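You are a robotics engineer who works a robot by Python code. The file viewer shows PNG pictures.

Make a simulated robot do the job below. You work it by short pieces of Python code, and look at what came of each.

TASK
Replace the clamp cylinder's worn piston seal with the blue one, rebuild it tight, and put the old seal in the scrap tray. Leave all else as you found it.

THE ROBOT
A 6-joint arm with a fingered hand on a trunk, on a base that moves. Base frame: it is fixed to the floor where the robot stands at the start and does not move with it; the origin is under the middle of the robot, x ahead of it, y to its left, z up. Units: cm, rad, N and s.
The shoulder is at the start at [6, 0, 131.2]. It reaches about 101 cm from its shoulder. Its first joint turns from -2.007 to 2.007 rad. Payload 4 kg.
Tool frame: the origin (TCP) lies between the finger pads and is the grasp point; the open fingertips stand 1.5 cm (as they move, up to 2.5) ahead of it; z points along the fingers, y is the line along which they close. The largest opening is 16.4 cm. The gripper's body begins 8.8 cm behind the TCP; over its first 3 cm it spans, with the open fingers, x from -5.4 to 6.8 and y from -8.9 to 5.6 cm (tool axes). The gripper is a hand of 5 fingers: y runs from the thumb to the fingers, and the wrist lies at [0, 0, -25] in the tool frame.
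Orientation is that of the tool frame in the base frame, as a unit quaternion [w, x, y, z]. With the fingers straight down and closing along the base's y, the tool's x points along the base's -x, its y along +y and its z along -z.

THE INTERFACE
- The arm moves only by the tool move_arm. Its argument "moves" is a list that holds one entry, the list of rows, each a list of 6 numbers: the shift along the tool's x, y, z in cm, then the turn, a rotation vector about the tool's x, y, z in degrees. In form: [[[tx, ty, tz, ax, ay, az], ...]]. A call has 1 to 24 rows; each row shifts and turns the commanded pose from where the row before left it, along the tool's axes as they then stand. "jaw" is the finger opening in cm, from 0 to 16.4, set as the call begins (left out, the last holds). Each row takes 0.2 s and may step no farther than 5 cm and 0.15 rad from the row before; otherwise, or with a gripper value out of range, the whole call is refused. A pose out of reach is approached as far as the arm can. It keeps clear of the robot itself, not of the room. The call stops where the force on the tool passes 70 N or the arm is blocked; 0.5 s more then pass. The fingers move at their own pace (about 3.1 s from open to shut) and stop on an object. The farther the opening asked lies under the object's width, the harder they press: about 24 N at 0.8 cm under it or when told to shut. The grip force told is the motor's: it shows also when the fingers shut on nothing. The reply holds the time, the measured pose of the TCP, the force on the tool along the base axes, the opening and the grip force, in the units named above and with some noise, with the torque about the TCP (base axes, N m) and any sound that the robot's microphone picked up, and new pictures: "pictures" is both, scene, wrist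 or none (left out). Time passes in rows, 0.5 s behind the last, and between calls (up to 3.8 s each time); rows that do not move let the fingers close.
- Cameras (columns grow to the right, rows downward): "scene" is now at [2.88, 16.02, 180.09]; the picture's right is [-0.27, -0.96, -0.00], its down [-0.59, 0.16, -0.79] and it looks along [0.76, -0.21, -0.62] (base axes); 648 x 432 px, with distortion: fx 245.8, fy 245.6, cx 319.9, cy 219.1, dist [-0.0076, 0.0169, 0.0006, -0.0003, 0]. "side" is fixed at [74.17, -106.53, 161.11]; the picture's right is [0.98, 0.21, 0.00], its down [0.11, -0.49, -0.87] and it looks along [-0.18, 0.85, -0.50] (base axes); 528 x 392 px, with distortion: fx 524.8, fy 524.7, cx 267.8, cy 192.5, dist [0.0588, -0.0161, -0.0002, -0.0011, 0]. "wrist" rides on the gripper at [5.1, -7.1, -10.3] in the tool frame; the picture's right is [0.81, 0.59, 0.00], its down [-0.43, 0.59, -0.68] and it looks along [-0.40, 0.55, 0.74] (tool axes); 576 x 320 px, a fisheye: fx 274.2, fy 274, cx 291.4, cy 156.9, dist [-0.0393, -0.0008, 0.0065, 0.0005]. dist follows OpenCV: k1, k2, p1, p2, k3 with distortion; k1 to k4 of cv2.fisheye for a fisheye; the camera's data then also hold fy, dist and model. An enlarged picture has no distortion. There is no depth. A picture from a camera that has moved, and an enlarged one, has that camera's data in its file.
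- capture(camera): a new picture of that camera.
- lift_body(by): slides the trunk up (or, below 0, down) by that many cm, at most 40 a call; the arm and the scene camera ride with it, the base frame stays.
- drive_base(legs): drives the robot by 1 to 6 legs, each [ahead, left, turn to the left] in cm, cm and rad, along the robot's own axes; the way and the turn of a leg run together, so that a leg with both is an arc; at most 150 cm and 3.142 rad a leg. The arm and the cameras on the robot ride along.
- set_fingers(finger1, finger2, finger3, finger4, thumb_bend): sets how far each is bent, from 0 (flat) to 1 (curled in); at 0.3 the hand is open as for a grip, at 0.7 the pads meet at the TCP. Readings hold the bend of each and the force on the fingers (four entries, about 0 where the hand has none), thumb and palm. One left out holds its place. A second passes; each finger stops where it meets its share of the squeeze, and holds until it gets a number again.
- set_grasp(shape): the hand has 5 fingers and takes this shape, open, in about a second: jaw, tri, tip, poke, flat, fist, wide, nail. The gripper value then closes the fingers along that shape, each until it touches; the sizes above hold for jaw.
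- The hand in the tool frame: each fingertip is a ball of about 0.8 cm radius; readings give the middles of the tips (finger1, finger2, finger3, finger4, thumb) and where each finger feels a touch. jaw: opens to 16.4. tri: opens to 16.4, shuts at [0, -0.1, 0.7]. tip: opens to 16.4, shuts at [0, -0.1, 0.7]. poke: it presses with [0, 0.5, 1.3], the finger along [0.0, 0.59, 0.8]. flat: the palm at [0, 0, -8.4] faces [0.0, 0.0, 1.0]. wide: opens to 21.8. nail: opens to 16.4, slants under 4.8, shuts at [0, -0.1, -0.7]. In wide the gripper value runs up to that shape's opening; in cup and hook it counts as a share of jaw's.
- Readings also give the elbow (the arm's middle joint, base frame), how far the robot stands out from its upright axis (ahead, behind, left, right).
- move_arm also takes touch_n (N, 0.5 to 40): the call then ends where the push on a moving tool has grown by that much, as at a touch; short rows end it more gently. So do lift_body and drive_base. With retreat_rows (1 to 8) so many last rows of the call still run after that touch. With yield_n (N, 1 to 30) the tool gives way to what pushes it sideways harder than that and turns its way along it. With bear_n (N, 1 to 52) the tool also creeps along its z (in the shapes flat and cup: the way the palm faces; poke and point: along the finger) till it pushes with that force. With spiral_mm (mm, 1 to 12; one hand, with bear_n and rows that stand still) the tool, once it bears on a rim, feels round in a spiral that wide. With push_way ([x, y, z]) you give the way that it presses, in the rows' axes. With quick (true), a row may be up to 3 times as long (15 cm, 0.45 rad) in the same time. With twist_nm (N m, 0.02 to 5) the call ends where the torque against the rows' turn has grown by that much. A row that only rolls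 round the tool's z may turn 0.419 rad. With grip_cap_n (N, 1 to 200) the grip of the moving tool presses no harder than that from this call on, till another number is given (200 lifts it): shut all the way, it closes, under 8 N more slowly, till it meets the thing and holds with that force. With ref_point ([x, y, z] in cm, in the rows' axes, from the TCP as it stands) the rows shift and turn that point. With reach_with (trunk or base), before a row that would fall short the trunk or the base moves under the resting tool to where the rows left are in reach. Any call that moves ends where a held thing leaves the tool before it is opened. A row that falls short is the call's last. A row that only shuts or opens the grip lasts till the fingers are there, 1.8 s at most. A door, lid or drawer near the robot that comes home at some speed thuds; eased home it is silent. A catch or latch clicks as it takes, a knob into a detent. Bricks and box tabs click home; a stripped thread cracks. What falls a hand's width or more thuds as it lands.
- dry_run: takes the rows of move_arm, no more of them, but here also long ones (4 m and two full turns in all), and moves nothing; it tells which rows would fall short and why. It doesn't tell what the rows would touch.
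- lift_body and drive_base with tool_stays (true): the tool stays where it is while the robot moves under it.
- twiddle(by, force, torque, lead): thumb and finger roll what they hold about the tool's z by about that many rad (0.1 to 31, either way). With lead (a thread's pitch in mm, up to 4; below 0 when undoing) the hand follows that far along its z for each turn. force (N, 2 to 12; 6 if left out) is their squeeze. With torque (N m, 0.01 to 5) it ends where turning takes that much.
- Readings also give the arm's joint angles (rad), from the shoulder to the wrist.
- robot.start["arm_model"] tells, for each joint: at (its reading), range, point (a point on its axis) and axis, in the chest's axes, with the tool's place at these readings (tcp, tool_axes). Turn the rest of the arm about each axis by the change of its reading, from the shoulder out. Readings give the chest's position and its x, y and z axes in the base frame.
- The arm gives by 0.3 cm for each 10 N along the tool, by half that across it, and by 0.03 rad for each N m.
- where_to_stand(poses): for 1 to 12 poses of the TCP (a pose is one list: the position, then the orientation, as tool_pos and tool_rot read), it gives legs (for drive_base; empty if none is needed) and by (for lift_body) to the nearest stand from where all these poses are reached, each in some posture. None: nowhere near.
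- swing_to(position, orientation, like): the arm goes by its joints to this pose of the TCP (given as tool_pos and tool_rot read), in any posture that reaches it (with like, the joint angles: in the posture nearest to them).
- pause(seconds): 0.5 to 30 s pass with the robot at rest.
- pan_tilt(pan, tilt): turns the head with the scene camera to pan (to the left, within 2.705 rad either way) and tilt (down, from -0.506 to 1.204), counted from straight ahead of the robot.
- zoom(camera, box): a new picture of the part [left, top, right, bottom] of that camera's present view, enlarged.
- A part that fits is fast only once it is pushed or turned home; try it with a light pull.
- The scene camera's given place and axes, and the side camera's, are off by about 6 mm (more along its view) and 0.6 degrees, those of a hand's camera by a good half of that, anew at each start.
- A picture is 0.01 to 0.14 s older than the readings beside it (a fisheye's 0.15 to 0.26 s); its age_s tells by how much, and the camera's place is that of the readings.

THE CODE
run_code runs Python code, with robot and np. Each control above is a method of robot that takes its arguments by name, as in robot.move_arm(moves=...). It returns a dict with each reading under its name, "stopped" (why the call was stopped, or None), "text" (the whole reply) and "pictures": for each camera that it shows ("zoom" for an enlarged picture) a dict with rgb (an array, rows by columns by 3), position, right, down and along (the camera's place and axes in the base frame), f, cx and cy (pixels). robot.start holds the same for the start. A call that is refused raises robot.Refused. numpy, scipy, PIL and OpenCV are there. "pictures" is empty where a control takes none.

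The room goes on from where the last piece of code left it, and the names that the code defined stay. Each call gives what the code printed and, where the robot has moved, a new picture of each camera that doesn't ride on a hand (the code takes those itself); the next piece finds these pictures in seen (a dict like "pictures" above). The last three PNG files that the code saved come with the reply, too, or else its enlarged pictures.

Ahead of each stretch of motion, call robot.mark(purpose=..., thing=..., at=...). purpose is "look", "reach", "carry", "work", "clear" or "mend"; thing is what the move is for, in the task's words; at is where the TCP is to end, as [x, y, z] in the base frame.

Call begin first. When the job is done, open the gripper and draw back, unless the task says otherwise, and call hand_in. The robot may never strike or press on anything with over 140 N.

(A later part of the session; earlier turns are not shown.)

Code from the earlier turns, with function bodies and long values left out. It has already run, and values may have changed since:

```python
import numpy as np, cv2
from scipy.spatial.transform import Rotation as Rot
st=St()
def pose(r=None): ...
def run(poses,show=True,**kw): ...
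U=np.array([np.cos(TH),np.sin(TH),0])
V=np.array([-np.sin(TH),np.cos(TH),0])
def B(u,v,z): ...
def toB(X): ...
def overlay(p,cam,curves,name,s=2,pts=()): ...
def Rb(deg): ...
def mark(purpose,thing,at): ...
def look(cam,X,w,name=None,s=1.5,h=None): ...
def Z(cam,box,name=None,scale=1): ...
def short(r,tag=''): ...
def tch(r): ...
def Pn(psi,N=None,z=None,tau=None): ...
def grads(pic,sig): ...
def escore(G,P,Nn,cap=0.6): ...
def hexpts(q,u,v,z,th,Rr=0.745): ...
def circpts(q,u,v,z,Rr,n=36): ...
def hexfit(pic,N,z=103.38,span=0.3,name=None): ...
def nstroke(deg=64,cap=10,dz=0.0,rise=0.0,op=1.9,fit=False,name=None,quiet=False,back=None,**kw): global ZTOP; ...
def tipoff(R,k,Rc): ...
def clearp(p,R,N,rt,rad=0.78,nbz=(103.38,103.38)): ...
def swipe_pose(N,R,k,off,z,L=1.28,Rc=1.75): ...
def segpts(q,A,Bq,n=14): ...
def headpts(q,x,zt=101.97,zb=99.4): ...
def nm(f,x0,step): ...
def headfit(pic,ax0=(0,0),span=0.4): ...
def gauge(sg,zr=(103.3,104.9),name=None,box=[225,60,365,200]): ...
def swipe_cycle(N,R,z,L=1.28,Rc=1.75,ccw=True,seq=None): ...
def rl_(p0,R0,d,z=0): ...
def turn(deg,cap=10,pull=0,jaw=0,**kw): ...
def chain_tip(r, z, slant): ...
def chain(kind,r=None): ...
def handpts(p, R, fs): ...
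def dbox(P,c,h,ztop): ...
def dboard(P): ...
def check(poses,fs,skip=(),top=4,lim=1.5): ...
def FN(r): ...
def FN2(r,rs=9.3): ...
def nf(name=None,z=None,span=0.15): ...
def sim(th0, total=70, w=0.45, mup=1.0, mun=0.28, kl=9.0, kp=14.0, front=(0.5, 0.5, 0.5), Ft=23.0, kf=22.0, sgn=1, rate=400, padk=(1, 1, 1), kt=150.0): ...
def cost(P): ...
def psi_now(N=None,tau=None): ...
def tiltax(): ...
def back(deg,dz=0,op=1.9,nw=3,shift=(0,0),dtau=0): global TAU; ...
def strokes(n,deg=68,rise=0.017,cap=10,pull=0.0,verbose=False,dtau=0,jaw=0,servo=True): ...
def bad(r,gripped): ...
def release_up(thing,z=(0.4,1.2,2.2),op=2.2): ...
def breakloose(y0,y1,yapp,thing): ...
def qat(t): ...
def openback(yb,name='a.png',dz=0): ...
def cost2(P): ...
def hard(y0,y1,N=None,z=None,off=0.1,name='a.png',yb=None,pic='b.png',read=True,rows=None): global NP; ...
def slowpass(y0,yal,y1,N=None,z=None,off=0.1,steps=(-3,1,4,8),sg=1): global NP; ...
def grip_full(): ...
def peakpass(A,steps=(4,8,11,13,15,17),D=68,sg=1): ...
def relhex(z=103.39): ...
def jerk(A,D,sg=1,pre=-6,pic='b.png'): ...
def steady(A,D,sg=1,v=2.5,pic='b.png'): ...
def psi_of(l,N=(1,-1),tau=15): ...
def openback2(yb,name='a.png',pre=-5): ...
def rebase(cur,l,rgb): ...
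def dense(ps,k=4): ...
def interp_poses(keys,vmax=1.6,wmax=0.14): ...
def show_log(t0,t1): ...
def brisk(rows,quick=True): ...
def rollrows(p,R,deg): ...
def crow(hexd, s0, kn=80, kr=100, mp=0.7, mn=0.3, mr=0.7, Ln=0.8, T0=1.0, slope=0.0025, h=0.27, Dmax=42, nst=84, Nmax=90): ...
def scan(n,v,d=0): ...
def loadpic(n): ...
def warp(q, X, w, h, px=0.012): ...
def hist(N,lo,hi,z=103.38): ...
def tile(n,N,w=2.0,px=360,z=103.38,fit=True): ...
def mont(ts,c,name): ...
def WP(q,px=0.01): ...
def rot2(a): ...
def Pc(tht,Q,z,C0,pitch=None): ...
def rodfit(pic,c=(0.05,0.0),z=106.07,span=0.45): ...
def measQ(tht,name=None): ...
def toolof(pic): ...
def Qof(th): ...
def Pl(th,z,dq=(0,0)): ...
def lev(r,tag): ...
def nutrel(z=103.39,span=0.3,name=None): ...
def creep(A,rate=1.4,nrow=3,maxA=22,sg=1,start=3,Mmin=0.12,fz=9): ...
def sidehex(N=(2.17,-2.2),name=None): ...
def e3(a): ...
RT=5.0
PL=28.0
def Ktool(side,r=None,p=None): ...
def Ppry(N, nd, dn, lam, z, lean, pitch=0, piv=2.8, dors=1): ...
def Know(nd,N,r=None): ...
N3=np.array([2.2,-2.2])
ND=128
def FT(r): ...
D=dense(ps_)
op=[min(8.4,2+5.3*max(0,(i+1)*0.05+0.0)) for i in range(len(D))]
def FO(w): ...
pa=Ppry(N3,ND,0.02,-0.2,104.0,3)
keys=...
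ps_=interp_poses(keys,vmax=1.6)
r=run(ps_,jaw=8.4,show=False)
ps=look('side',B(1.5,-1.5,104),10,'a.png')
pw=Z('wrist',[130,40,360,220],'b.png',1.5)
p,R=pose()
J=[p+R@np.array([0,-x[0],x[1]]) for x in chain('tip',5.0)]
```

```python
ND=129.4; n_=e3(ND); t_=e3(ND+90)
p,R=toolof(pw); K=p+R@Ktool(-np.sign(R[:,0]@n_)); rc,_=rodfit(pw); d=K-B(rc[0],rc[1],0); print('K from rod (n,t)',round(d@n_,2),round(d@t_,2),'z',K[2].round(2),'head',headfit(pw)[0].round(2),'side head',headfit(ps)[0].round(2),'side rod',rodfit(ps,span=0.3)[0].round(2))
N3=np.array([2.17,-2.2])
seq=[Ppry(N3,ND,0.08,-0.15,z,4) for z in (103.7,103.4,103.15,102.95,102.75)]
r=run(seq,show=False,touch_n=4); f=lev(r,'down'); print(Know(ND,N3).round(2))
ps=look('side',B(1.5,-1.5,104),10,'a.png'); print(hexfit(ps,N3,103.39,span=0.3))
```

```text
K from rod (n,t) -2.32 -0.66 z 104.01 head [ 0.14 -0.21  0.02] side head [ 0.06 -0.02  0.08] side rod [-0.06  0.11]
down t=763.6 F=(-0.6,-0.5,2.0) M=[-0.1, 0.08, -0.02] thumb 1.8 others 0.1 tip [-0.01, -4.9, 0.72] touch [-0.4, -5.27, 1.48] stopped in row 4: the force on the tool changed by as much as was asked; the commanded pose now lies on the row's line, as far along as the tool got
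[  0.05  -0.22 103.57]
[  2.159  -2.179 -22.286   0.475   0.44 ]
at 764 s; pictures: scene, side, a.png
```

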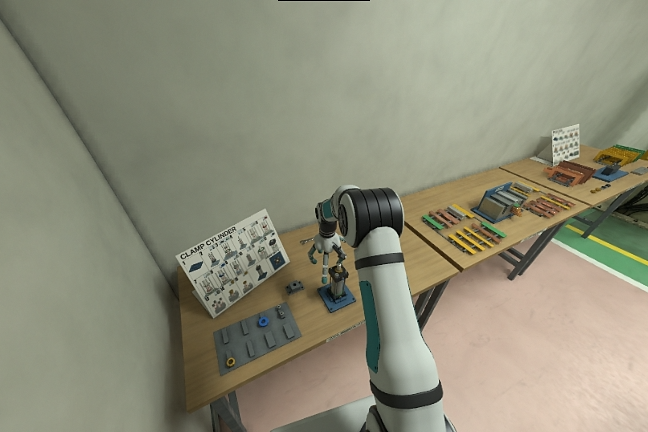

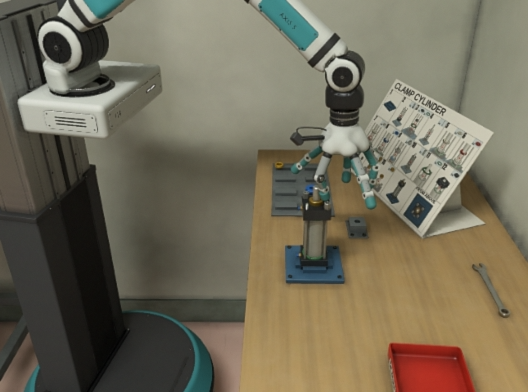

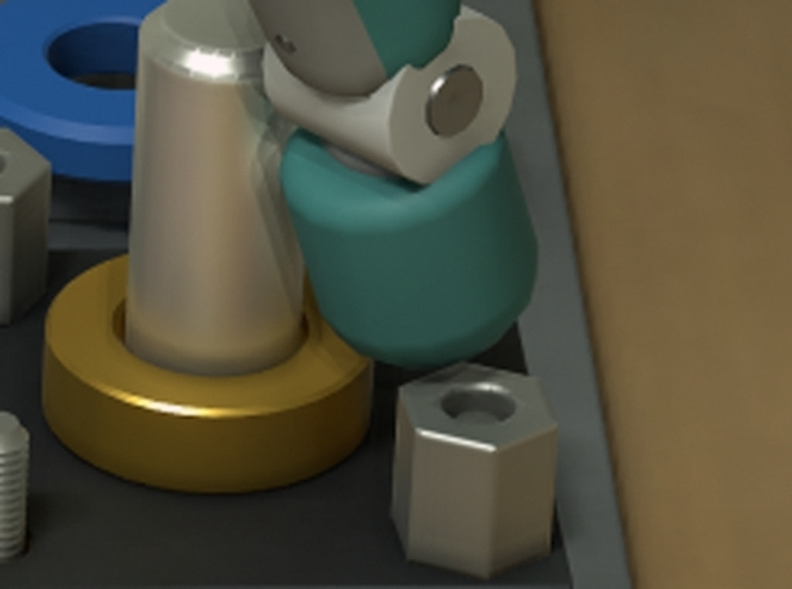

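```python
print(toB(st.cp).round(2), (lambda d:(round(d@n_-0.65,2),round(d@t_,2),round(d[2],2)))(st.cp+st.cR@Ktool(-1)-B(*N3,0)))
seq=[Ppry(N3,ND,0.26,-0.15,103.55,2)]+[Ppry(N3,ND,0.26,-0.15,z,2) for z in (103.3,103.1,102.95,102.8)]
r=run(seq,show=False,touch_n=5); f=lev(r,'down'); print(Know(ND,N3).round(2))
ps=look('side',B(1.5,-1.5,104),10,'a.png'); print(hexfit(ps,N3,103.39,span=0.3))
```

```text
[  5.76   2.4  105.05] (np.float64(0.05), np.float64(-0.22), np.float64(103.57))
down t=765.4 F=(-0.4,-0.6,0.1) M=[-0.01, 0.01, -0.04] thumb 0.8 others 0.0 tip [-0.03, -4.91, 0.72] touch [-0.1, -5.17, 1.18] stopped in row 5: the force on the tool changed by as much as was asked; the commanded pose now lies on the row's line, as far along as the tool got
[  0.25  -0.08 102.96]
[  2.165  -2.22  -19.157   0.455   0.388]
at 765 s; pictures: scene, side, a.png
```

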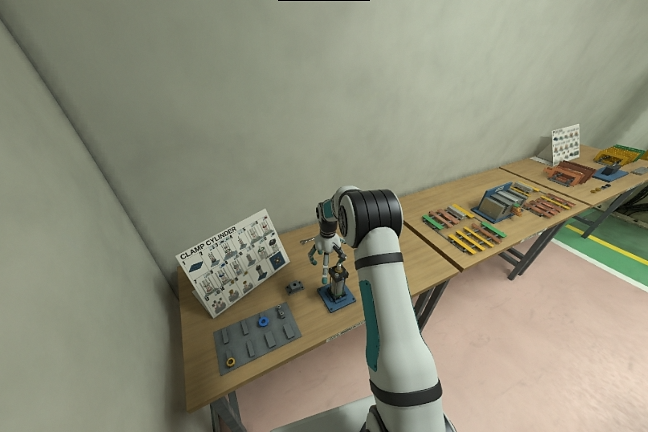

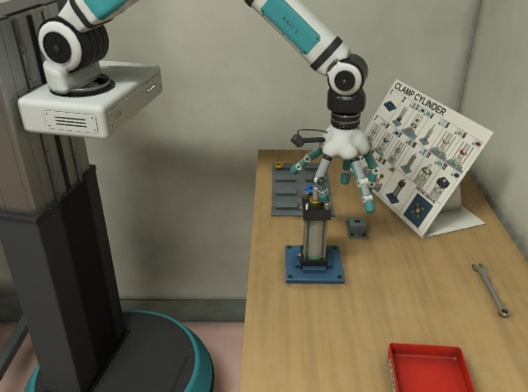

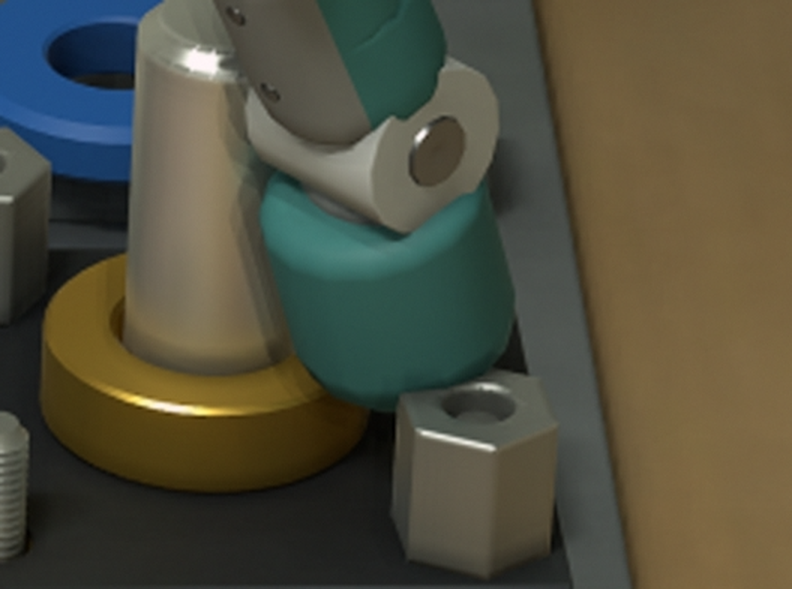

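```python
seq=[Ppry(N3,ND,0.12,-0.2,103.02,4),Ppry(N3,ND,0.03,-0.25,103.0,5)]+[Ppry(N3,ND,0.03,-0.25,z,5) for z in (102.88,102.76,102.66)]
r=run(seq,show=False,touch_n=7); f=lev(r,'down'); print(Know(ND,N3).round(2))
ps=look('side',B(1.5,-1.5,104),10,'a.png'); print(hexfit(ps,N3,103.39,span=0.3))
```

```text
down t=766.8 F=(-1.3,1.7,1.2) M=[-0.04, 0.07, -0.07] thumb 3.0 others 0.1 tip [0.03, -4.93, 0.63] touch [-0.57, -5.25, 0.84] 
[ -0.    -0.26 102.77]
[  2.166  -2.253 -19.339   0.455   0.372]
at 767 s; pictures: scene, side, a.png
```

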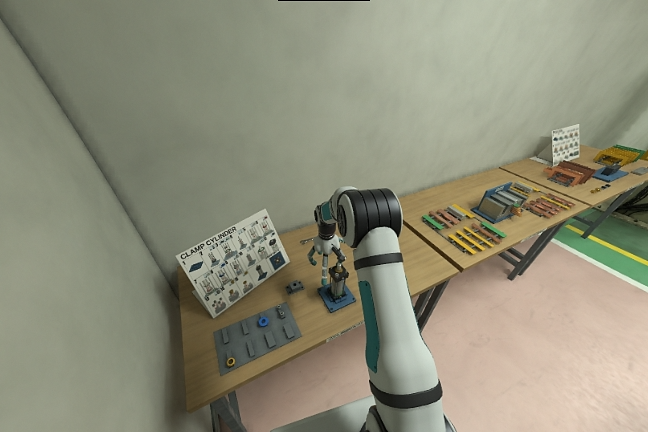

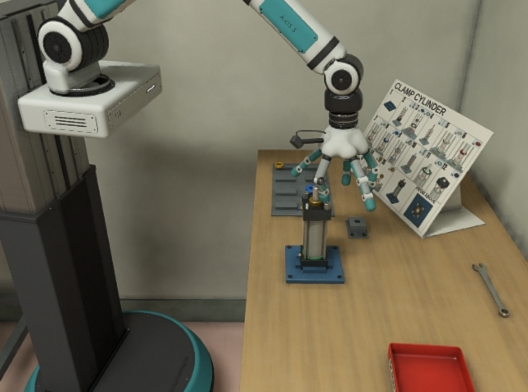

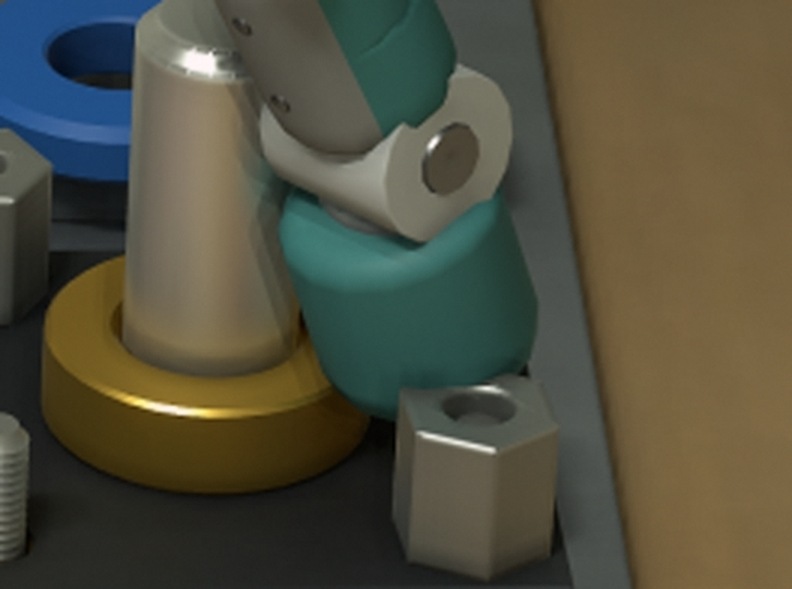

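```python
def pry(r,tag):
    p,R=pose(r); K=p+R@Ktool(-np.sign(R[:,0]@n_)); F=np.array(r['force']); M=np.array(r['moment'])+np.cross((p-K)/100,F); t=r.get('touch')
    print(tag,f"t={r['time_s']} K={Know(ND,NQ,r).round(2)} F(n,t,z)=({F@n_:.1f},{F@t_:.1f},{F[2]:.1f}) M(n,t,z)=({M@n_:.2f},{M@t_:.2f},{M[2]:.2f}) thumb {r['finger forces'][4]} oth {max(r['finger forces'][:4])} tip {r['fingertips'][4]} touch {t[4] if t else None}",r['stopped'] or '',*[x for x in r['text'].split('\n') if x.startswith('heard')]); return np.array([F@n_,F@t_,F[2]]),np.array([M@n_,M@t_,M[2]])
NQ=N3; dn=0.08; zk=102.7; lean=5
while lean<24:
    l0=lean; lean+=4 if r['finger forces'][4]<10 else 2
    r=run([Ppry(NQ,ND,dn,-0.22,zk,(l0+lean)/2),Ppry(NQ,ND,dn,-0.22,zk,lean)],show=False); F,M=pry(r,lean)
    if r['stopped'] or r['finger forces'][4]>75 or abs(M[1])>1.1 or np.hypot(F[0],F[1])>9 or abs(F[2])>22: break
    zk-=0.6*np.clip(Know(ND,NQ)[2]-102.8,0,0.25)
ps=look('side',B(1.5,-1.5,104),10,'a.png'); print(hexfit(ps,N3,103.39,span=0.3)); look('side',B(0,0,88),14,'b.png');
```

```text
9 t=767.6 K=[  0.16  -0.33 102.84] F(n,t,z)=(0.7,-1.3,1.0) M(n,t,z)=(0.03,-0.02,0.06) thumb 3.1 oth 0.1 tip [0.11, -5.05, 0.61] touch [-0.68, -5.31, 0.94] 
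13 t=768.6 K=[  0.06  -0.41 102.91] F(n,t,z)=(-1.6,-0.3,3.3) M(n,t,z)=(-0.02,-0.27,0.09) thumb 12.4 oth 0.1 tip [-0.04, -4.98, 0.73] touch [0.64, -6.03, -2.09] 
15 t=769.4 K=[ -0.02  -0.36 102.91] F(n,t,z)=(-1.3,-0.6,4.8) M(n,t,z)=(-0.03,-0.42,0.15) thumb 21.4 oth 0.1 tip [0.05, -5.01, 0.66] touch [0.65, -6.02, -2.1] 
17 t=770.3 K=[  0.08  -0.46 103.  ] F(n,t,z)=(-1.5,-1.0,7.7) M(n,t,z)=(0.03,-0.70,0.15) thumb 35.3 oth 0.0 tip [0.09, -4.83, 0.51] touch [0.7, -5.96, -2.09] 
19 t=771.1 K=[  0.17  -0.37 103.01] F(n,t,z)=(-1.0,-1.0,13.4) M(n,t,z)=(0.01,-1.20,0.21) thumb 59.4 oth 0.1 tip [0.09, -4.83, 0.51] touch [0.47, -6.01, -2.05] 
[  1.957  -1.829 -23.233   0.45    0.378]
at 771 s; pictures: scene, side, a.png, b.png
```

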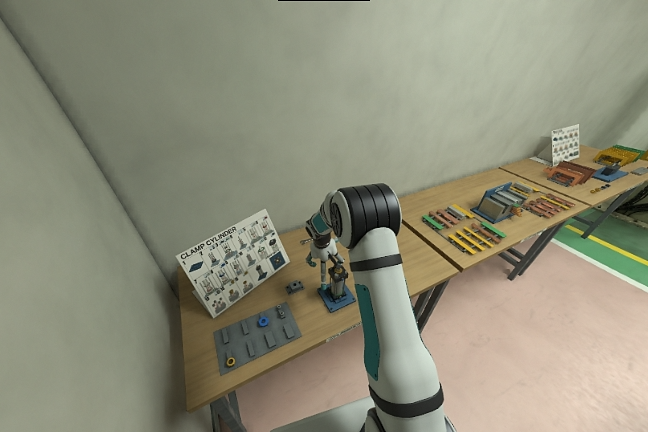

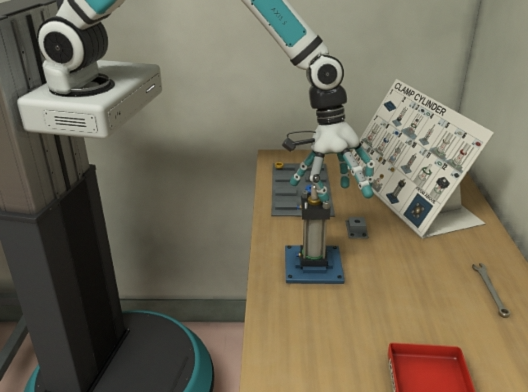

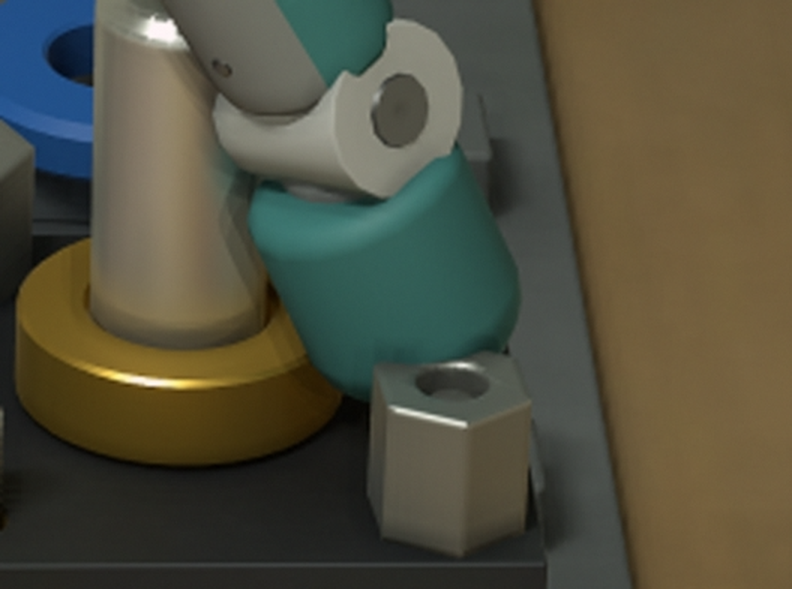

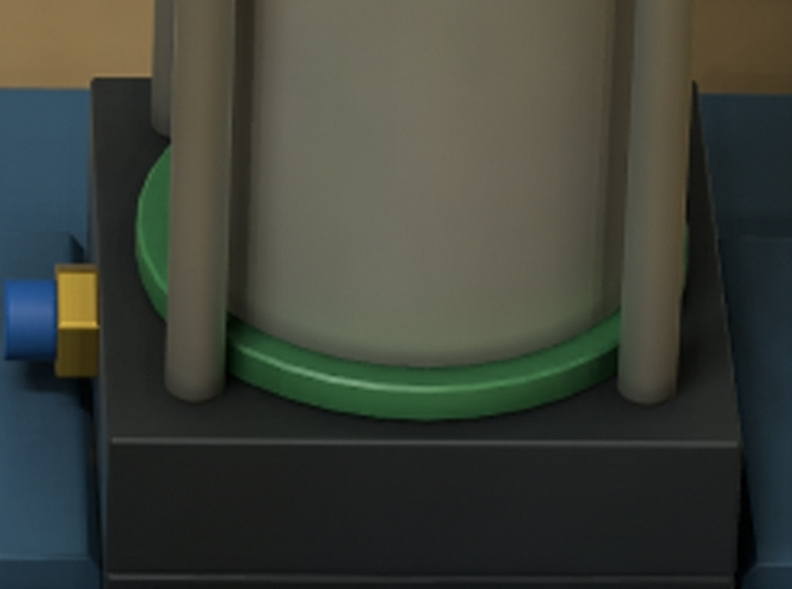

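```python
pitch=0
def step(l,p,tag):
    global lean,pitch,zk,r
    r=run([Ppry(NQ,ND,dn,-0.22,zk,(l+lean)/2,(p+pitch)/2,piv=3.55),Ppry(NQ,ND,dn,-0.22,zk,l,p,piv=3.55)],show=False); lean,pitch=l,p
    F,M=pry(r,f'{l:.1f}/{p:.0f}'); zk-=0.5*np.clip(Know(ND,NQ)[2]-102.9,0,0.2)
    return not(r['stopped'] or r['finger forces'][4]>118 or np.hypot(F[0],F[1])>11 or abs(F[2])>32)
ok=step(19.3,4,'') and step(20.2,8,'')
ps=look('side',B(1.5,-1.5,104),10,'b.png'); print(hexfit(ps,N3,103.39,span=0.38))
if ok:
    ok=step(lean+np.clip((92-r['finger forces'][4])/14,0,1.5),11,'') and step(lean+np.clip((92-r['finger forces'][4])/14,0,1.5),14,'')
ps=look('side',B(1.5,-1.5,104),10,'a.png'); print(hexfit(ps,N3,103.39,span=0.38))
```

```text
19.3/4 t=771.9 K=[  0.17  -0.25 103.02] F(n,t,z)=(-1.0,-2.0,11.9) M(n,t,z)=(-0.09,-1.15,0.23) thumb 60.2 oth 0.1 tip [-0.03, -4.79, 0.6] touch [0.55, -5.96, -2.1] 
20.2/8 t=772.8 K=[  0.09  -0.05 102.74] F(n,t,z)=(-0.3,-3.6,6.4) M(n,t,z)=(0.16,-0.27,-0.09) thumb 0.1 oth 0.1 tip [-0.02, -5.47, 0.77] touch None 
[ 1.754 -2.329  4.582  0.225  0.222]
21.7/11 t=775.5 K=[  0.26   0.26 102.71] F(n,t,z)=(-0.4,-4.7,7.1) M(n,t,z)=(0.22,-0.25,-0.03) thumb 1.0 oth 0.1 tip [0.0, -4.89, 0.64] touch [-0.19, -5.5, 1.01] 
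23.2/14 t=776.5 K=[  0.21   0.25 102.77] F(n,t,z)=(1.0,-5.9,9.6) M(n,t,z)=(0.12,-0.27,-0.05) thumb 1.3 oth 0.0 tip [0.0, -4.89, 0.64] touch [-0.24, -5.52, 0.84] 
[ 1.709 -2.351 -3.027  0.215  0.208]
at 778 s; pictures: scene, side, b.png, a.png
```

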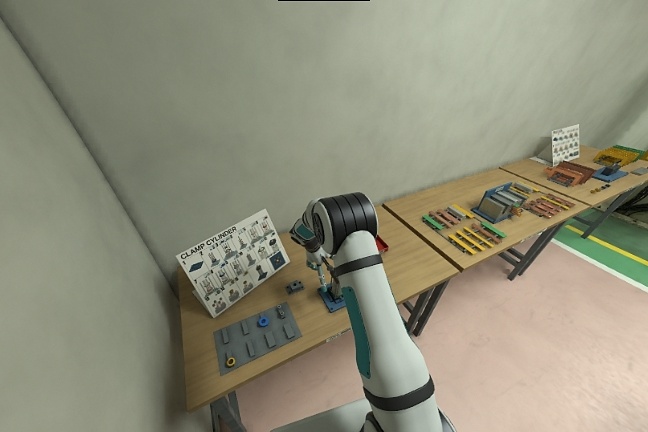

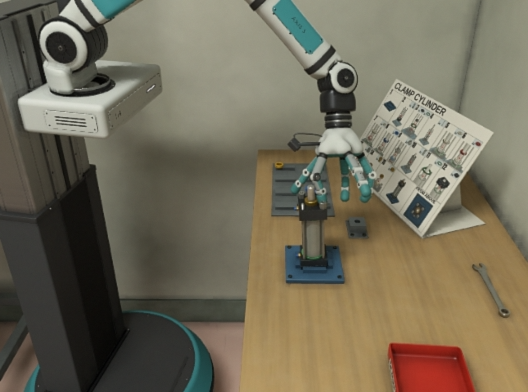

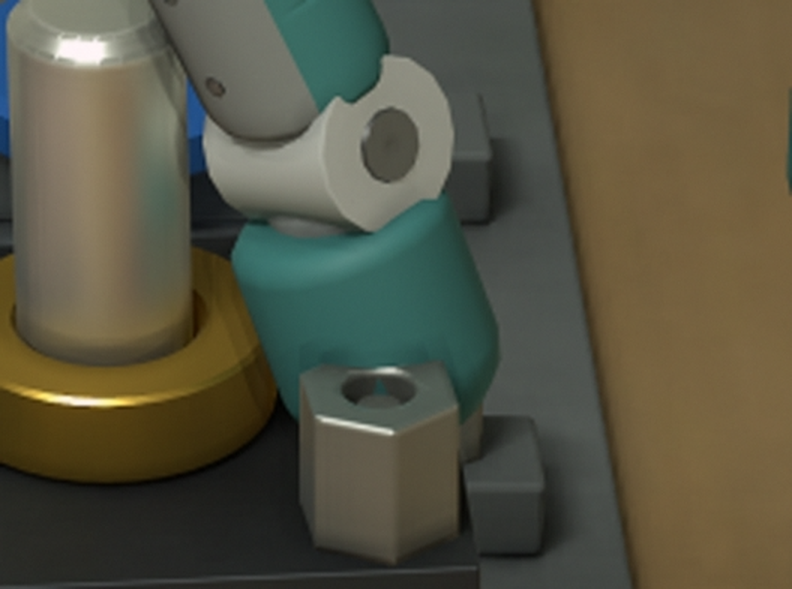

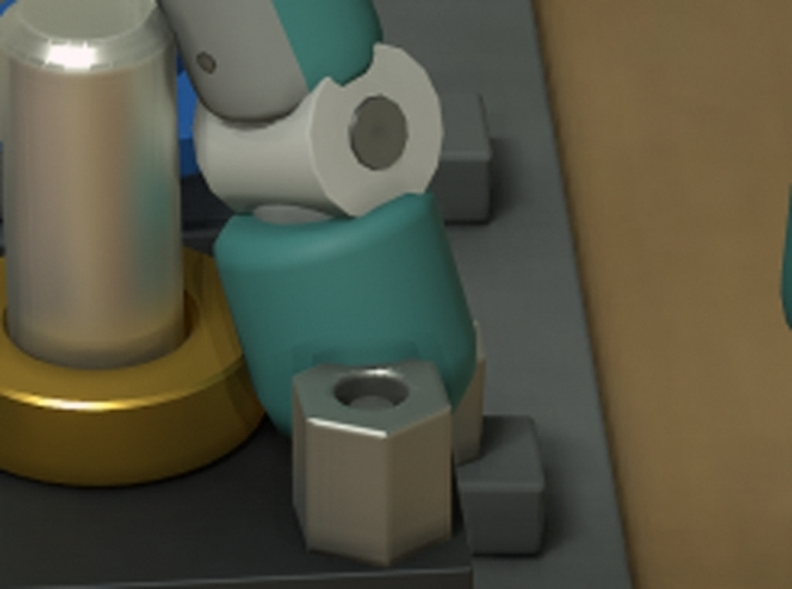

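```python
mark('mend','clamp cylinder',Ppry(N3,ND,0.12,-0.3,103.0,7,3,piv=3.55)[0])
print(zk)
seq=[Ppry(N3,ND,0.08+0.04*k/6,-0.22-0.5*np.sin(np.pi*k/8),zk+(102.95-zk)*k/6,lean+(8-lean)*k/6,pitch+(3-pitch)*k/6,piv=3.55) for k in range(1,7)]
r=run(seq,show=False); lean,pitch=8,3; pry(r,'back')
ps=look('side',B(1.5,-1.5,104),10,'a.png'); print(hexfit(ps,N3,103.39,span=0.38), headfit(ps)[0].round(2)); look('side',B(0,0,88),14,'b.png');
```

```text
102.36783506293617
back t=780.0 K=[  0.15  -0.49 103.05] F(n,t,z)=(-0.2,-0.8,0.2) M(n,t,z)=(-0.01,-0.01,0.00) thumb 0.5 oth 0.1 tip [0.03, -4.97, 0.75] touch [0.83, -6.2, -1.69] 
[  2.087  -2.306 -18.58    0.465   0.436] [-0.    0.31  0.  ]
at 780 s; pictures: scene, side, a.png, b.png
```

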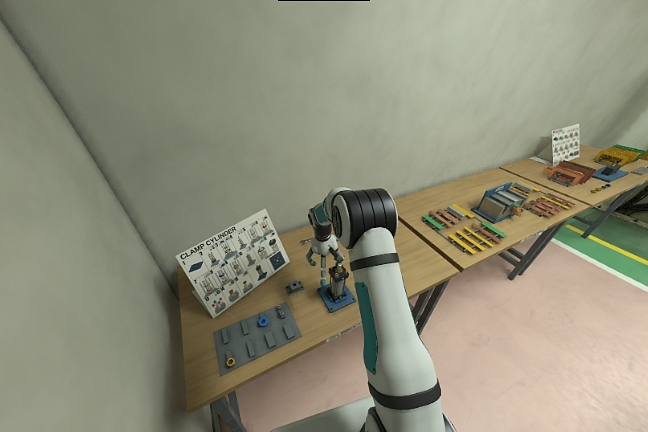

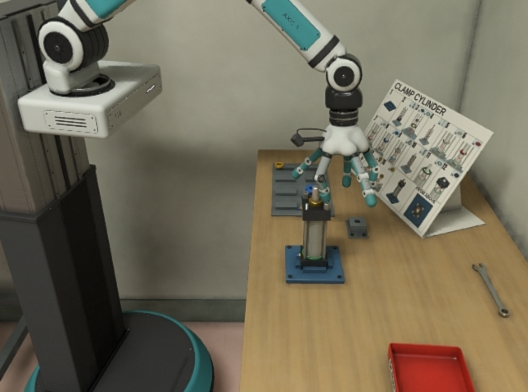

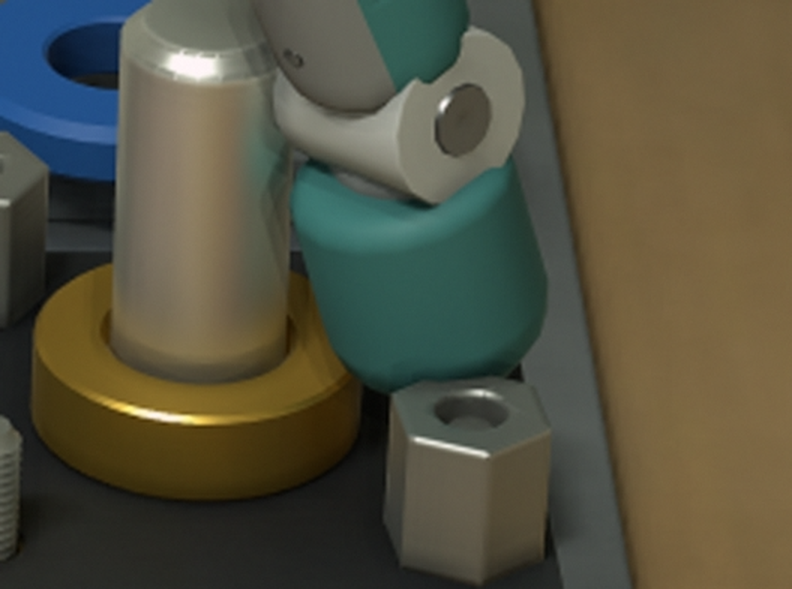

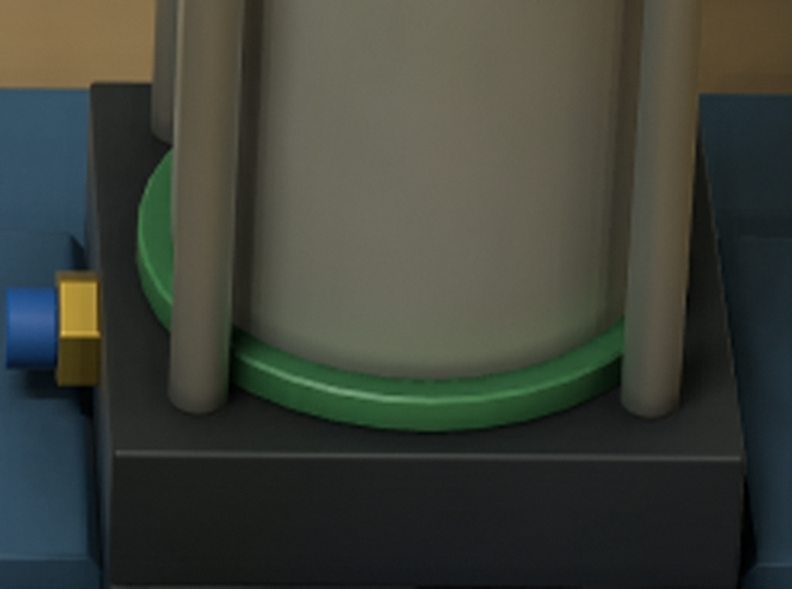

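```python
N3=np.array([2.09,-2.28]); NQ=N3; ND=131; n_=e3(ND); t_=e3(ND+90); LAM=0.17
mark('work','hex nut',Ppry(NQ,ND,0.03,LAM,102.7,6)[0])
seq=[Ppry(NQ,ND,0.16,-0.15,103.05,6,2,piv=3.55),Ppry(NQ,ND,0.12,LAM,103.05,6),Ppry(NQ,ND,0.03,LAM,102.98,6)]+[Ppry(NQ,ND,0.03,LAM,z,6) for z in (102.86,102.74,102.64)]
r=run(seq,show=False,touch_n=8); pry(r,'in'); lean,pitch=6,0
ps=look('side',B(1.5,-1.5,104),10,'a.png'); print(hexfit(ps,N3,103.39,span=0.3))
```

```text
in t=781.5 K=[  0.1    0.07 102.8 ] F(n,t,z)=(0.4,0.1,1.1) M(n,t,z)=(0.04,-0.01,-0.01) thumb 4.1 oth 0.1 tip [0.03, -4.97, 0.75] touch [-0.02, -5.2, 1.06] 
[  2.102  -2.304 -20.187   0.46    0.382]
at 782 s; pictures: scene, side, a.png
```

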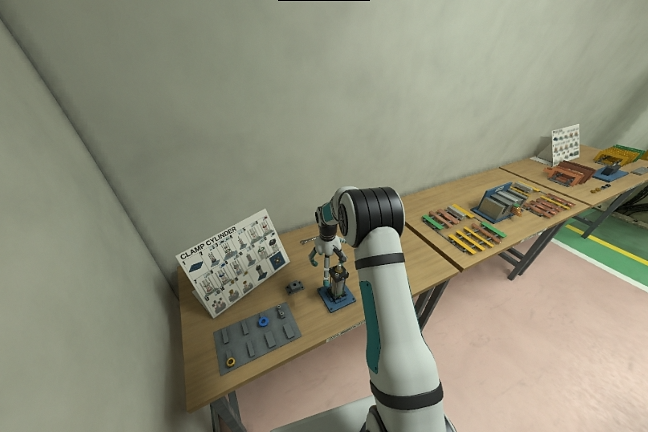

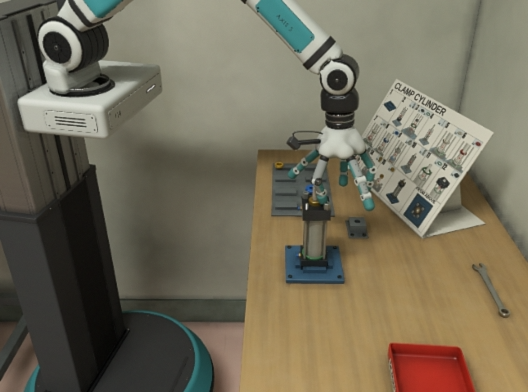

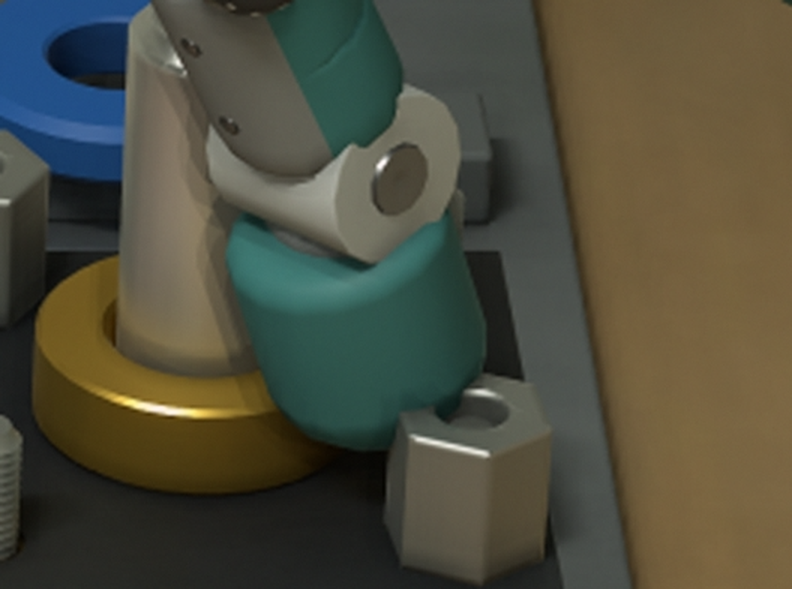

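```python
zk=102.62; dn=0.03
def step(l,p,dd=0):
    global lean,pitch,zk,r,dn
    r=run([Ppry(NQ,ND,dn+dd/2,LAM,zk,(l+lean)/2,(p+pitch)/2,piv=3.55),Ppry(NQ,ND,dn+dd,LAM,zk,l,p,piv=3.55)],show=False); lean,pitch=l,p; dn+=dd
    F,M=pry(r,f'{l:.1f}/{p:.0f}'); zk-=0.5*np.clip(Know(ND,NQ)[2]-102.85,0,0.2); st.M=M
    return not(r['stopped'] or r['finger forces'][4]>115 or abs(M[1])>2.1 or np.hypot(F[0],F[1])>11 or abs(F[2])>34)
ok=step(13,0) and step(16,0,-0.04) and step(18.5,0,-0.06)
while ok and abs(st.M[1])<1.4 and lean<24:
    m0=abs(st.M[1]); ok=step(lean+float(np.clip((1.6-m0)/0.28,0.7,2)),0,-0.04)
    if abs(st.M[1])<m0-0.15: ok=False
ps=look('side',B(1.5,-1.5,104),10,'b.png'); print(hexfit(ps,N3,103.39,span=0.38))
while ok and pitch<7.5:
    m0=abs(st.M[1]); ok=step(lean+0.25,pitch+2)
    if abs(st.M[1])<0.5: break
ps=look('side',B(1.5,-1.5,104),10,'a.png'); print(hexfit(ps,N3,103.39,span=0.38))
```

```text
13.0/0 t=782.3 K=[  0.06   0.05 102.81] F(n,t,z)=(0.2,-1.0,2.8) M(n,t,z)=(-0.03,-0.11,0.05) thumb 8.4 oth 0.0 tip [0.03, -5.06, 0.6] touch [-0.21, -5.23, 1.07] 
16.0/0 t=783.2 K=[ -0.08   0.07 102.74] F(n,t,z)=(-0.8,1.2,2.4) M(n,t,z)=(-0.05,-0.26,0.06) thumb 12.4 oth 0.2 tip [0.03, -5.06, 0.6] touch [0.66, -5.77, -2.25] 
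18.5/0 t=784.0 K=[  0.03   0.19 102.81] F(n,t,z)=(1.9,1.2,5.0) M(n,t,z)=(-0.13,-0.63,0.20) thumb 34.0 oth 0.1 tip [-0.05, -4.94, 0.77] touch [-0.43, -5.23, 1.47] 
20.5/0 t=784.7 K=[  0.02   0.09 102.95] F(n,t,z)=(2.9,2.8,7.8) M(n,t,z)=(-0.25,-0.86,0.22) thumb 49.1 oth 0.0 tip [-0.05, -4.94, 0.77] touch [-0.41, -5.15, 1.44] 
22.5/0 t=785.5 K=[  0.18   0.06 102.96] F(n,t,z)=(2.2,1.2,9.8) M(n,t,z)=(-0.22,-1.06,0.29) thumb 60.8 oth 0.1 tip [-0.04, -4.91, 0.65] touch [-0.34, -5.19, 1.42] 
24.4/0 t=786.2 K=[  0.14   0.07 102.8 ] F(n,t,z)=(3.6,2.2,10.0) M(n,t,z)=(-0.21,-1.22,0.33) thumb 73.2 oth 0.1 tip [-0.04, -4.91, 0.65] touch [-0.33, -5.2, 1.39] 
[  2.121  -1.769 -25.371   0.455   0.411]
24.7/2 t=787.1 K=[  0.19   0.18 102.96] F(n,t,z)=(5.4,3.0,13.4) M(n,t,z)=(-0.40,-1.34,0.43) thumb 82.9 oth 0.0 tip [0.01, -4.69, 0.61] touch [-0.26, -5.04, 1.42] 
24.9/4 t=787.9 K=[  0.24   0.39 102.97] F(n,t,z)=(5.8,3.2,14.4) M(n,t,z)=(-0.55,-1.46,0.52) thumb 93.0 oth 0.1 tip [-0.01, -4.58, 0.62] touch [-0.3, -4.83, 1.47] 
25.2/6 t=788.6 K=[  0.19   0.36 102.82] F(n,t,z)=(6.8,2.7,14.6) M(n,t,z)=(-0.64,-1.54,0.66) thumb 100.4 oth 0.1 tip [-0.05, -4.56, 0.48] touch [-0.31, -4.73, 1.32] 
25.4/8 t=789.5 K=[  0.27   0.55 102.85] F(n,t,z)=(5.8,1.5,15.5) M(n,t,z)=(-0.80,-1.57,0.67) thumb 104.5 oth 0.1 tip [-0.02, -4.53, 0.45] touch [-0.29, -4.79, 1.27] 
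[  2.156  -2.133 -29.642   0.215   0.288]
at 789 s; pictures: scene, side, b.png, a.png
```

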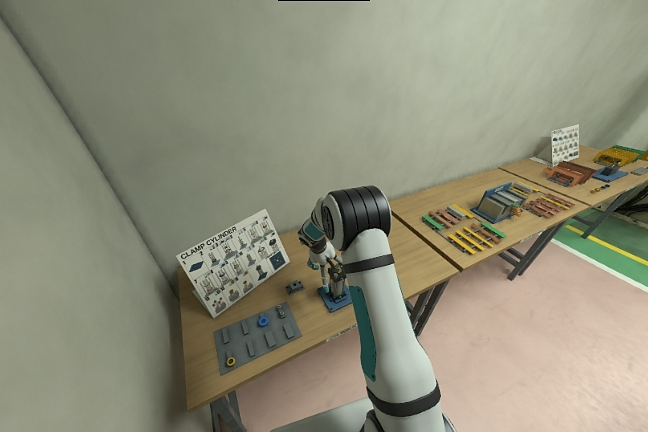

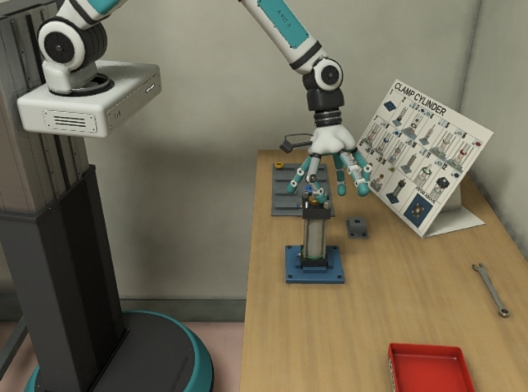

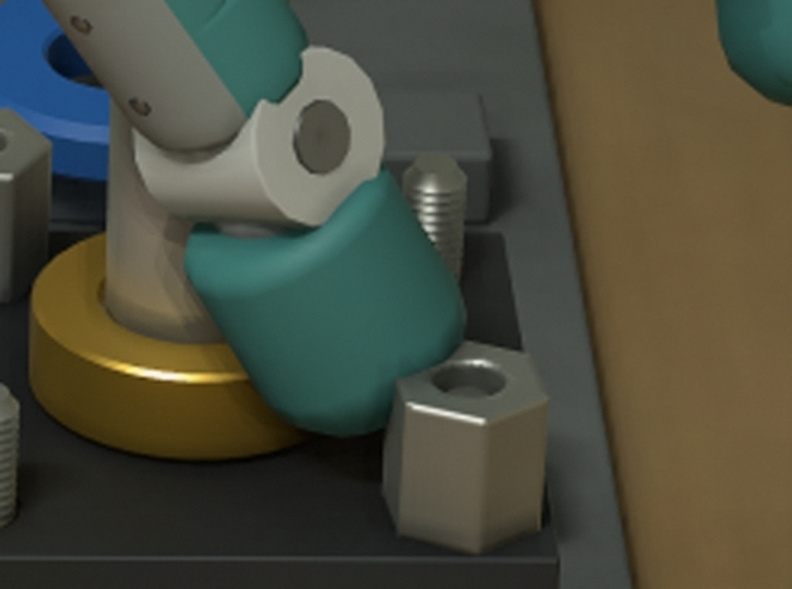

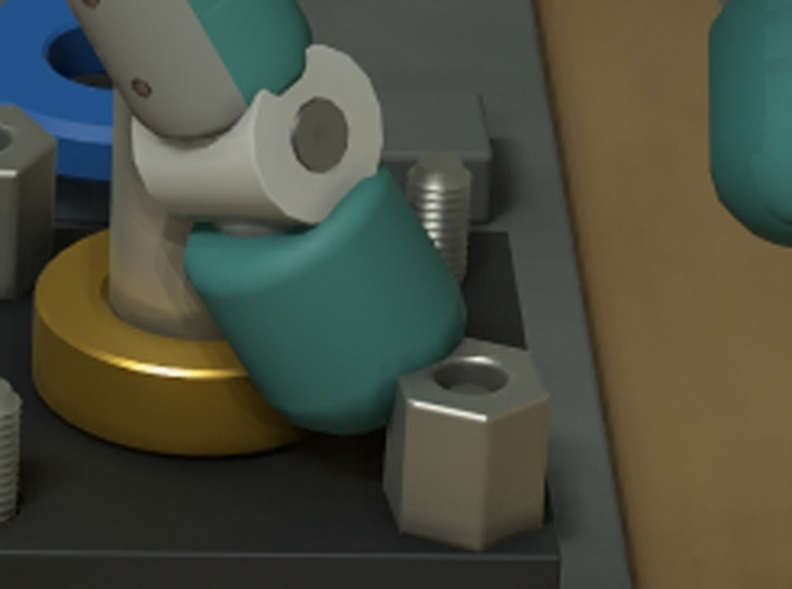

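```python
def step(l,p,dd=0):
    global lean,pitch,zk,r,dn
    r=run([Ppry(NQ,ND,dn+dd/2,LAM,zk,(l+lean)/2,(p+pitch)/2,piv=3.55),Ppry(NQ,ND,dn+dd,LAM,zk,l,p,piv=3.55)],show=False); lean,pitch=l,p; dn+=dd
    F,M=pry(r,f'{l:.1f}/{p:.0f}'); zk-=0.5*np.clip(Know(ND,NQ)[2]-102.85,0,0.2); st.M=M
    return not(r['stopped'] or r['finger forces'][4]>122 or abs(M[1])>2.1 or np.hypot(F[0],F[1])>12 or abs(F[2])>34)
ok=True
while ok and pitch<19:
    ok=step(lean+float(np.clip((104-r['finger forces'][4])/14-0.2,-1,0.8)),pitch+2)
    if abs(st.M[1])<0.6: break
ps=look('side',B(1.5,-1.5,104),10,'a.png'); print(hexfit(ps,(2.15,-1.9),103.39,span=0.38))
```

```text
25.2/10 t=790.4 K=[  0.22   0.73 102.82] F(n,t,z)=(7.1,2.8,16.7) M(n,t,z)=(-0.98,-1.67,0.83) thumb 112.9 oth 0.1 tip [-0.02, -4.53, 0.45] touch [-0.31, -4.53, 1.26] 
24.3/12 t=791.5 K=[  0.11   0.85 103.  ] F(n,t,z)=(6.9,0.5,14.4) M(n,t,z)=(-0.96,-1.49,0.58) thumb 113.1 oth 0.1 tip [0.02, -4.58, 0.39] touch [-0.19, -4.73, 1.16] 
23.5/14 t=792.7 K=[ -0.03   0.86 102.88] F(n,t,z)=(3.4,1.5,14.8) M(n,t,z)=(-0.98,-1.03,0.56) thumb 79.2 oth 0.0 tip [0.05, -4.69, 0.58] touch [-0.43, -4.89, 1.38] 
24.3/16 t=794.0 K=[ -0.31   1.26 102.38] F(n,t,z)=(-1.0,1.3,2.3) M(n,t,z)=(-0.09,-0.14,0.08) thumb 0.1 oth 0.1 tip [-0.02, -5.5, 0.73] touch None 
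[ 2.218 -1.79  -7.197  0.44   0.479]
at 795 s; pictures: scene, side, a.png
```

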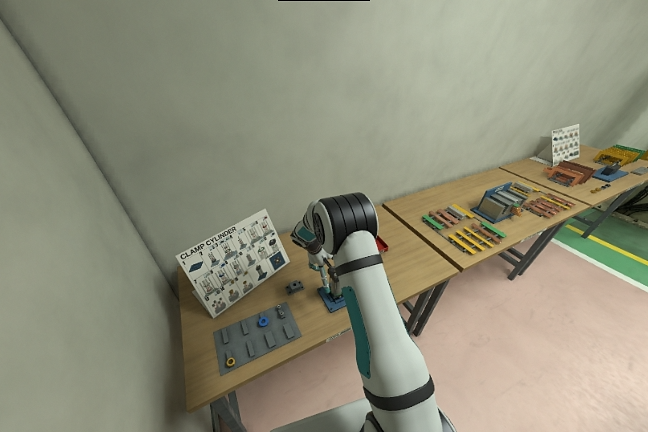

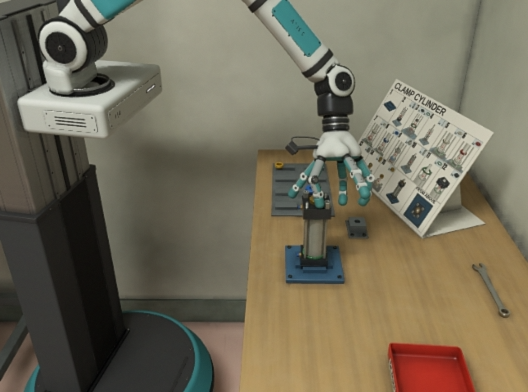

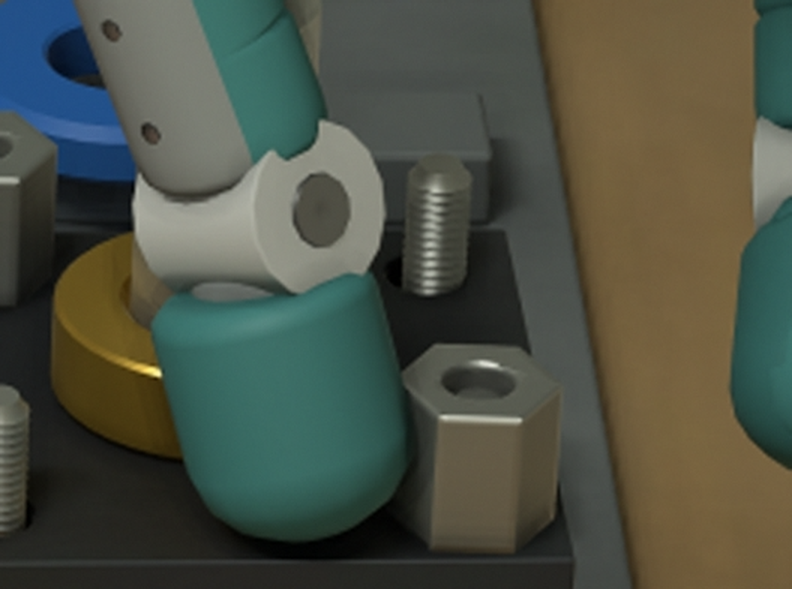

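```python
TAU=12; NP=np.array([2.17,-2.15])
keys=[Ppry(NQ,ND,dn-0.1,LAM+0.3,103.0,16,12,piv=3.55),Ppry(NQ,ND,dn-0.2,LAM+0.5,104.0,9,8,piv=3.55),(B(4.0,-0.3,106.3),Rb(-60)),Pn(-74,(2.6,-1.9),105.9,6),Pn(-86,z=104.5)]
ps_=interp_poses(keys,vmax=1.3); print(len(ps_))
D=dense(ps_); n0=3
for lag in (0.0,0.25):
    op=[np.clip(8.4-5.3*((i+1)*0.05-lag),2,8.4) for i in range(len(D))]
    check(D[3:],[FO(w) for w in op[3:]],skip=('stud+1-1',),top=5)
check(D[3:],FO(8.4),skip=('stud+1-1',),top=5)
for i,(p,R) in enumerate(ps_): print(i,toB(p).round(2),toB(p+R@[0,-(np.clip(8.4-5.3*((i+1)*0.2),2,8.4)/2+0.8),0.7]).round(2))
```

```text
10
  clear: [('nut+1-1', -0.64, 'f5', 3), ('rod', -0.33, 'f5', 0), ('bush', -0.26, 'f5', 0), ('head', 0.2, 'f5', 0)]
  clear: [('nut+1-1', -0.58, 'f5', 5), ('bush', -0.23, 'f5', 0), ('rod', -0.14, 'f5', 0), ('head', 0.32, 'f5', 0)]
  clear: [('nut+1-1', -0.37, 'f5', 3), ('bush', -0.23, 'f5', 0), ('rod', -0.14, 'f5', 0), ('head', 0.32, 'f5', 0), ('stud-1-1', 0.54, 'f5', 36)]
0 [  4.89   1.32 102.61] [  1.4   -1.53 102.99]
1 [  4.86   1.31 103.17] [  1.82  -1.28 103.3 ]
2 [  4.88   1.29 103.89] [  2.27  -1.   103.8 ]
3 [  4.91   1.28 104.62] [  2.71  -0.69 104.33]
4 [  4.45   0.49 105.46] [  2.53  -0.93 104.92]
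5 [  4.   -0.3 106.3] [  2.42  -1.21 105.6 ]
6 [  3.3  -1.1 106.1] [  1.62  -1.78 105.44]
7 [  2.6  -1.9 105.9] [  0.82  -2.35 105.3 ]
8 [  2.38  -2.02 105.2 ] [  0.54  -2.27 104.67]
9 [  2.17  -2.15 104.5 ] [  0.29  -2.19 104.06]
at 795 s; pictures: none, as the robot has not moved
```

```python
import inspect
r=st.r; print(r['text'][:1500])
print(toB(st.cp),toB(pose()[0]),NQ,ND,LAM,lean,pitch,dn,zk)
a=look('side',B(0,0,100),26,'a.png',1.5)
b=Z('wrist',[150,20,430,260],'b.png',1.2)
c=look('scene',B(0,0,100),24,'c.png',1.5)
```

```text
time_s: 794.0
tool_pos: [67.78, -7.72, 102.15]
tool_rot: [0.15, 0.336, 0.909, -0.194]
force: [0.0, -1.7, 2.3]
moment: [0.05, 0.13, 0.13]
grip_width: 8.85
grasp_force: 0.0
shape: nail
bend: [0.0, 0.5, 0.5, 0.0, 0.48]
finger forces: [0.1, 0.0, 0.0, 0.0, 0.1, 0.1]
fingertips: [[11.31, -3.58, -1.12], [2.88, 4.04, 0.67], [-2.8, 3.95, 0.72], [-11.29, -3.56, -1.07], [-0.02, -5.5, 0.73]]
joint angles: [-0.063, 0.827, 0.0, 1.597, -0.754, 0.742, -0.225]
elbow: [34.39, 1.84, 152.24]
joints allow a turn about the tool's z of: [3.142, -2.793]
trunk travel left (down, up): [-84.0, 15.0]
robot x, y, heading: [0.08, 0.1, 0.001]
stands out: [75.5, 30.8, 30.8, 30.8]
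chest position: [0.19, 0.0, 131.18]
chest axes: [[1.0, -0.0002, -0.0017], [0.0002, 1.0, -0.0006], [0.0017, 0.0006, 1.0]]
head pan, tilt: [-0.271, 0.661]
[  4.927   1.328 102.059] [  4.903   1.215 102.15 ] [ 2.09 -2.28] 131 0.17 24.292810449233453 16 -0.19000000000000003 102.31064782348183
at 802 s; pictures: a.png, b.png, c.png
```

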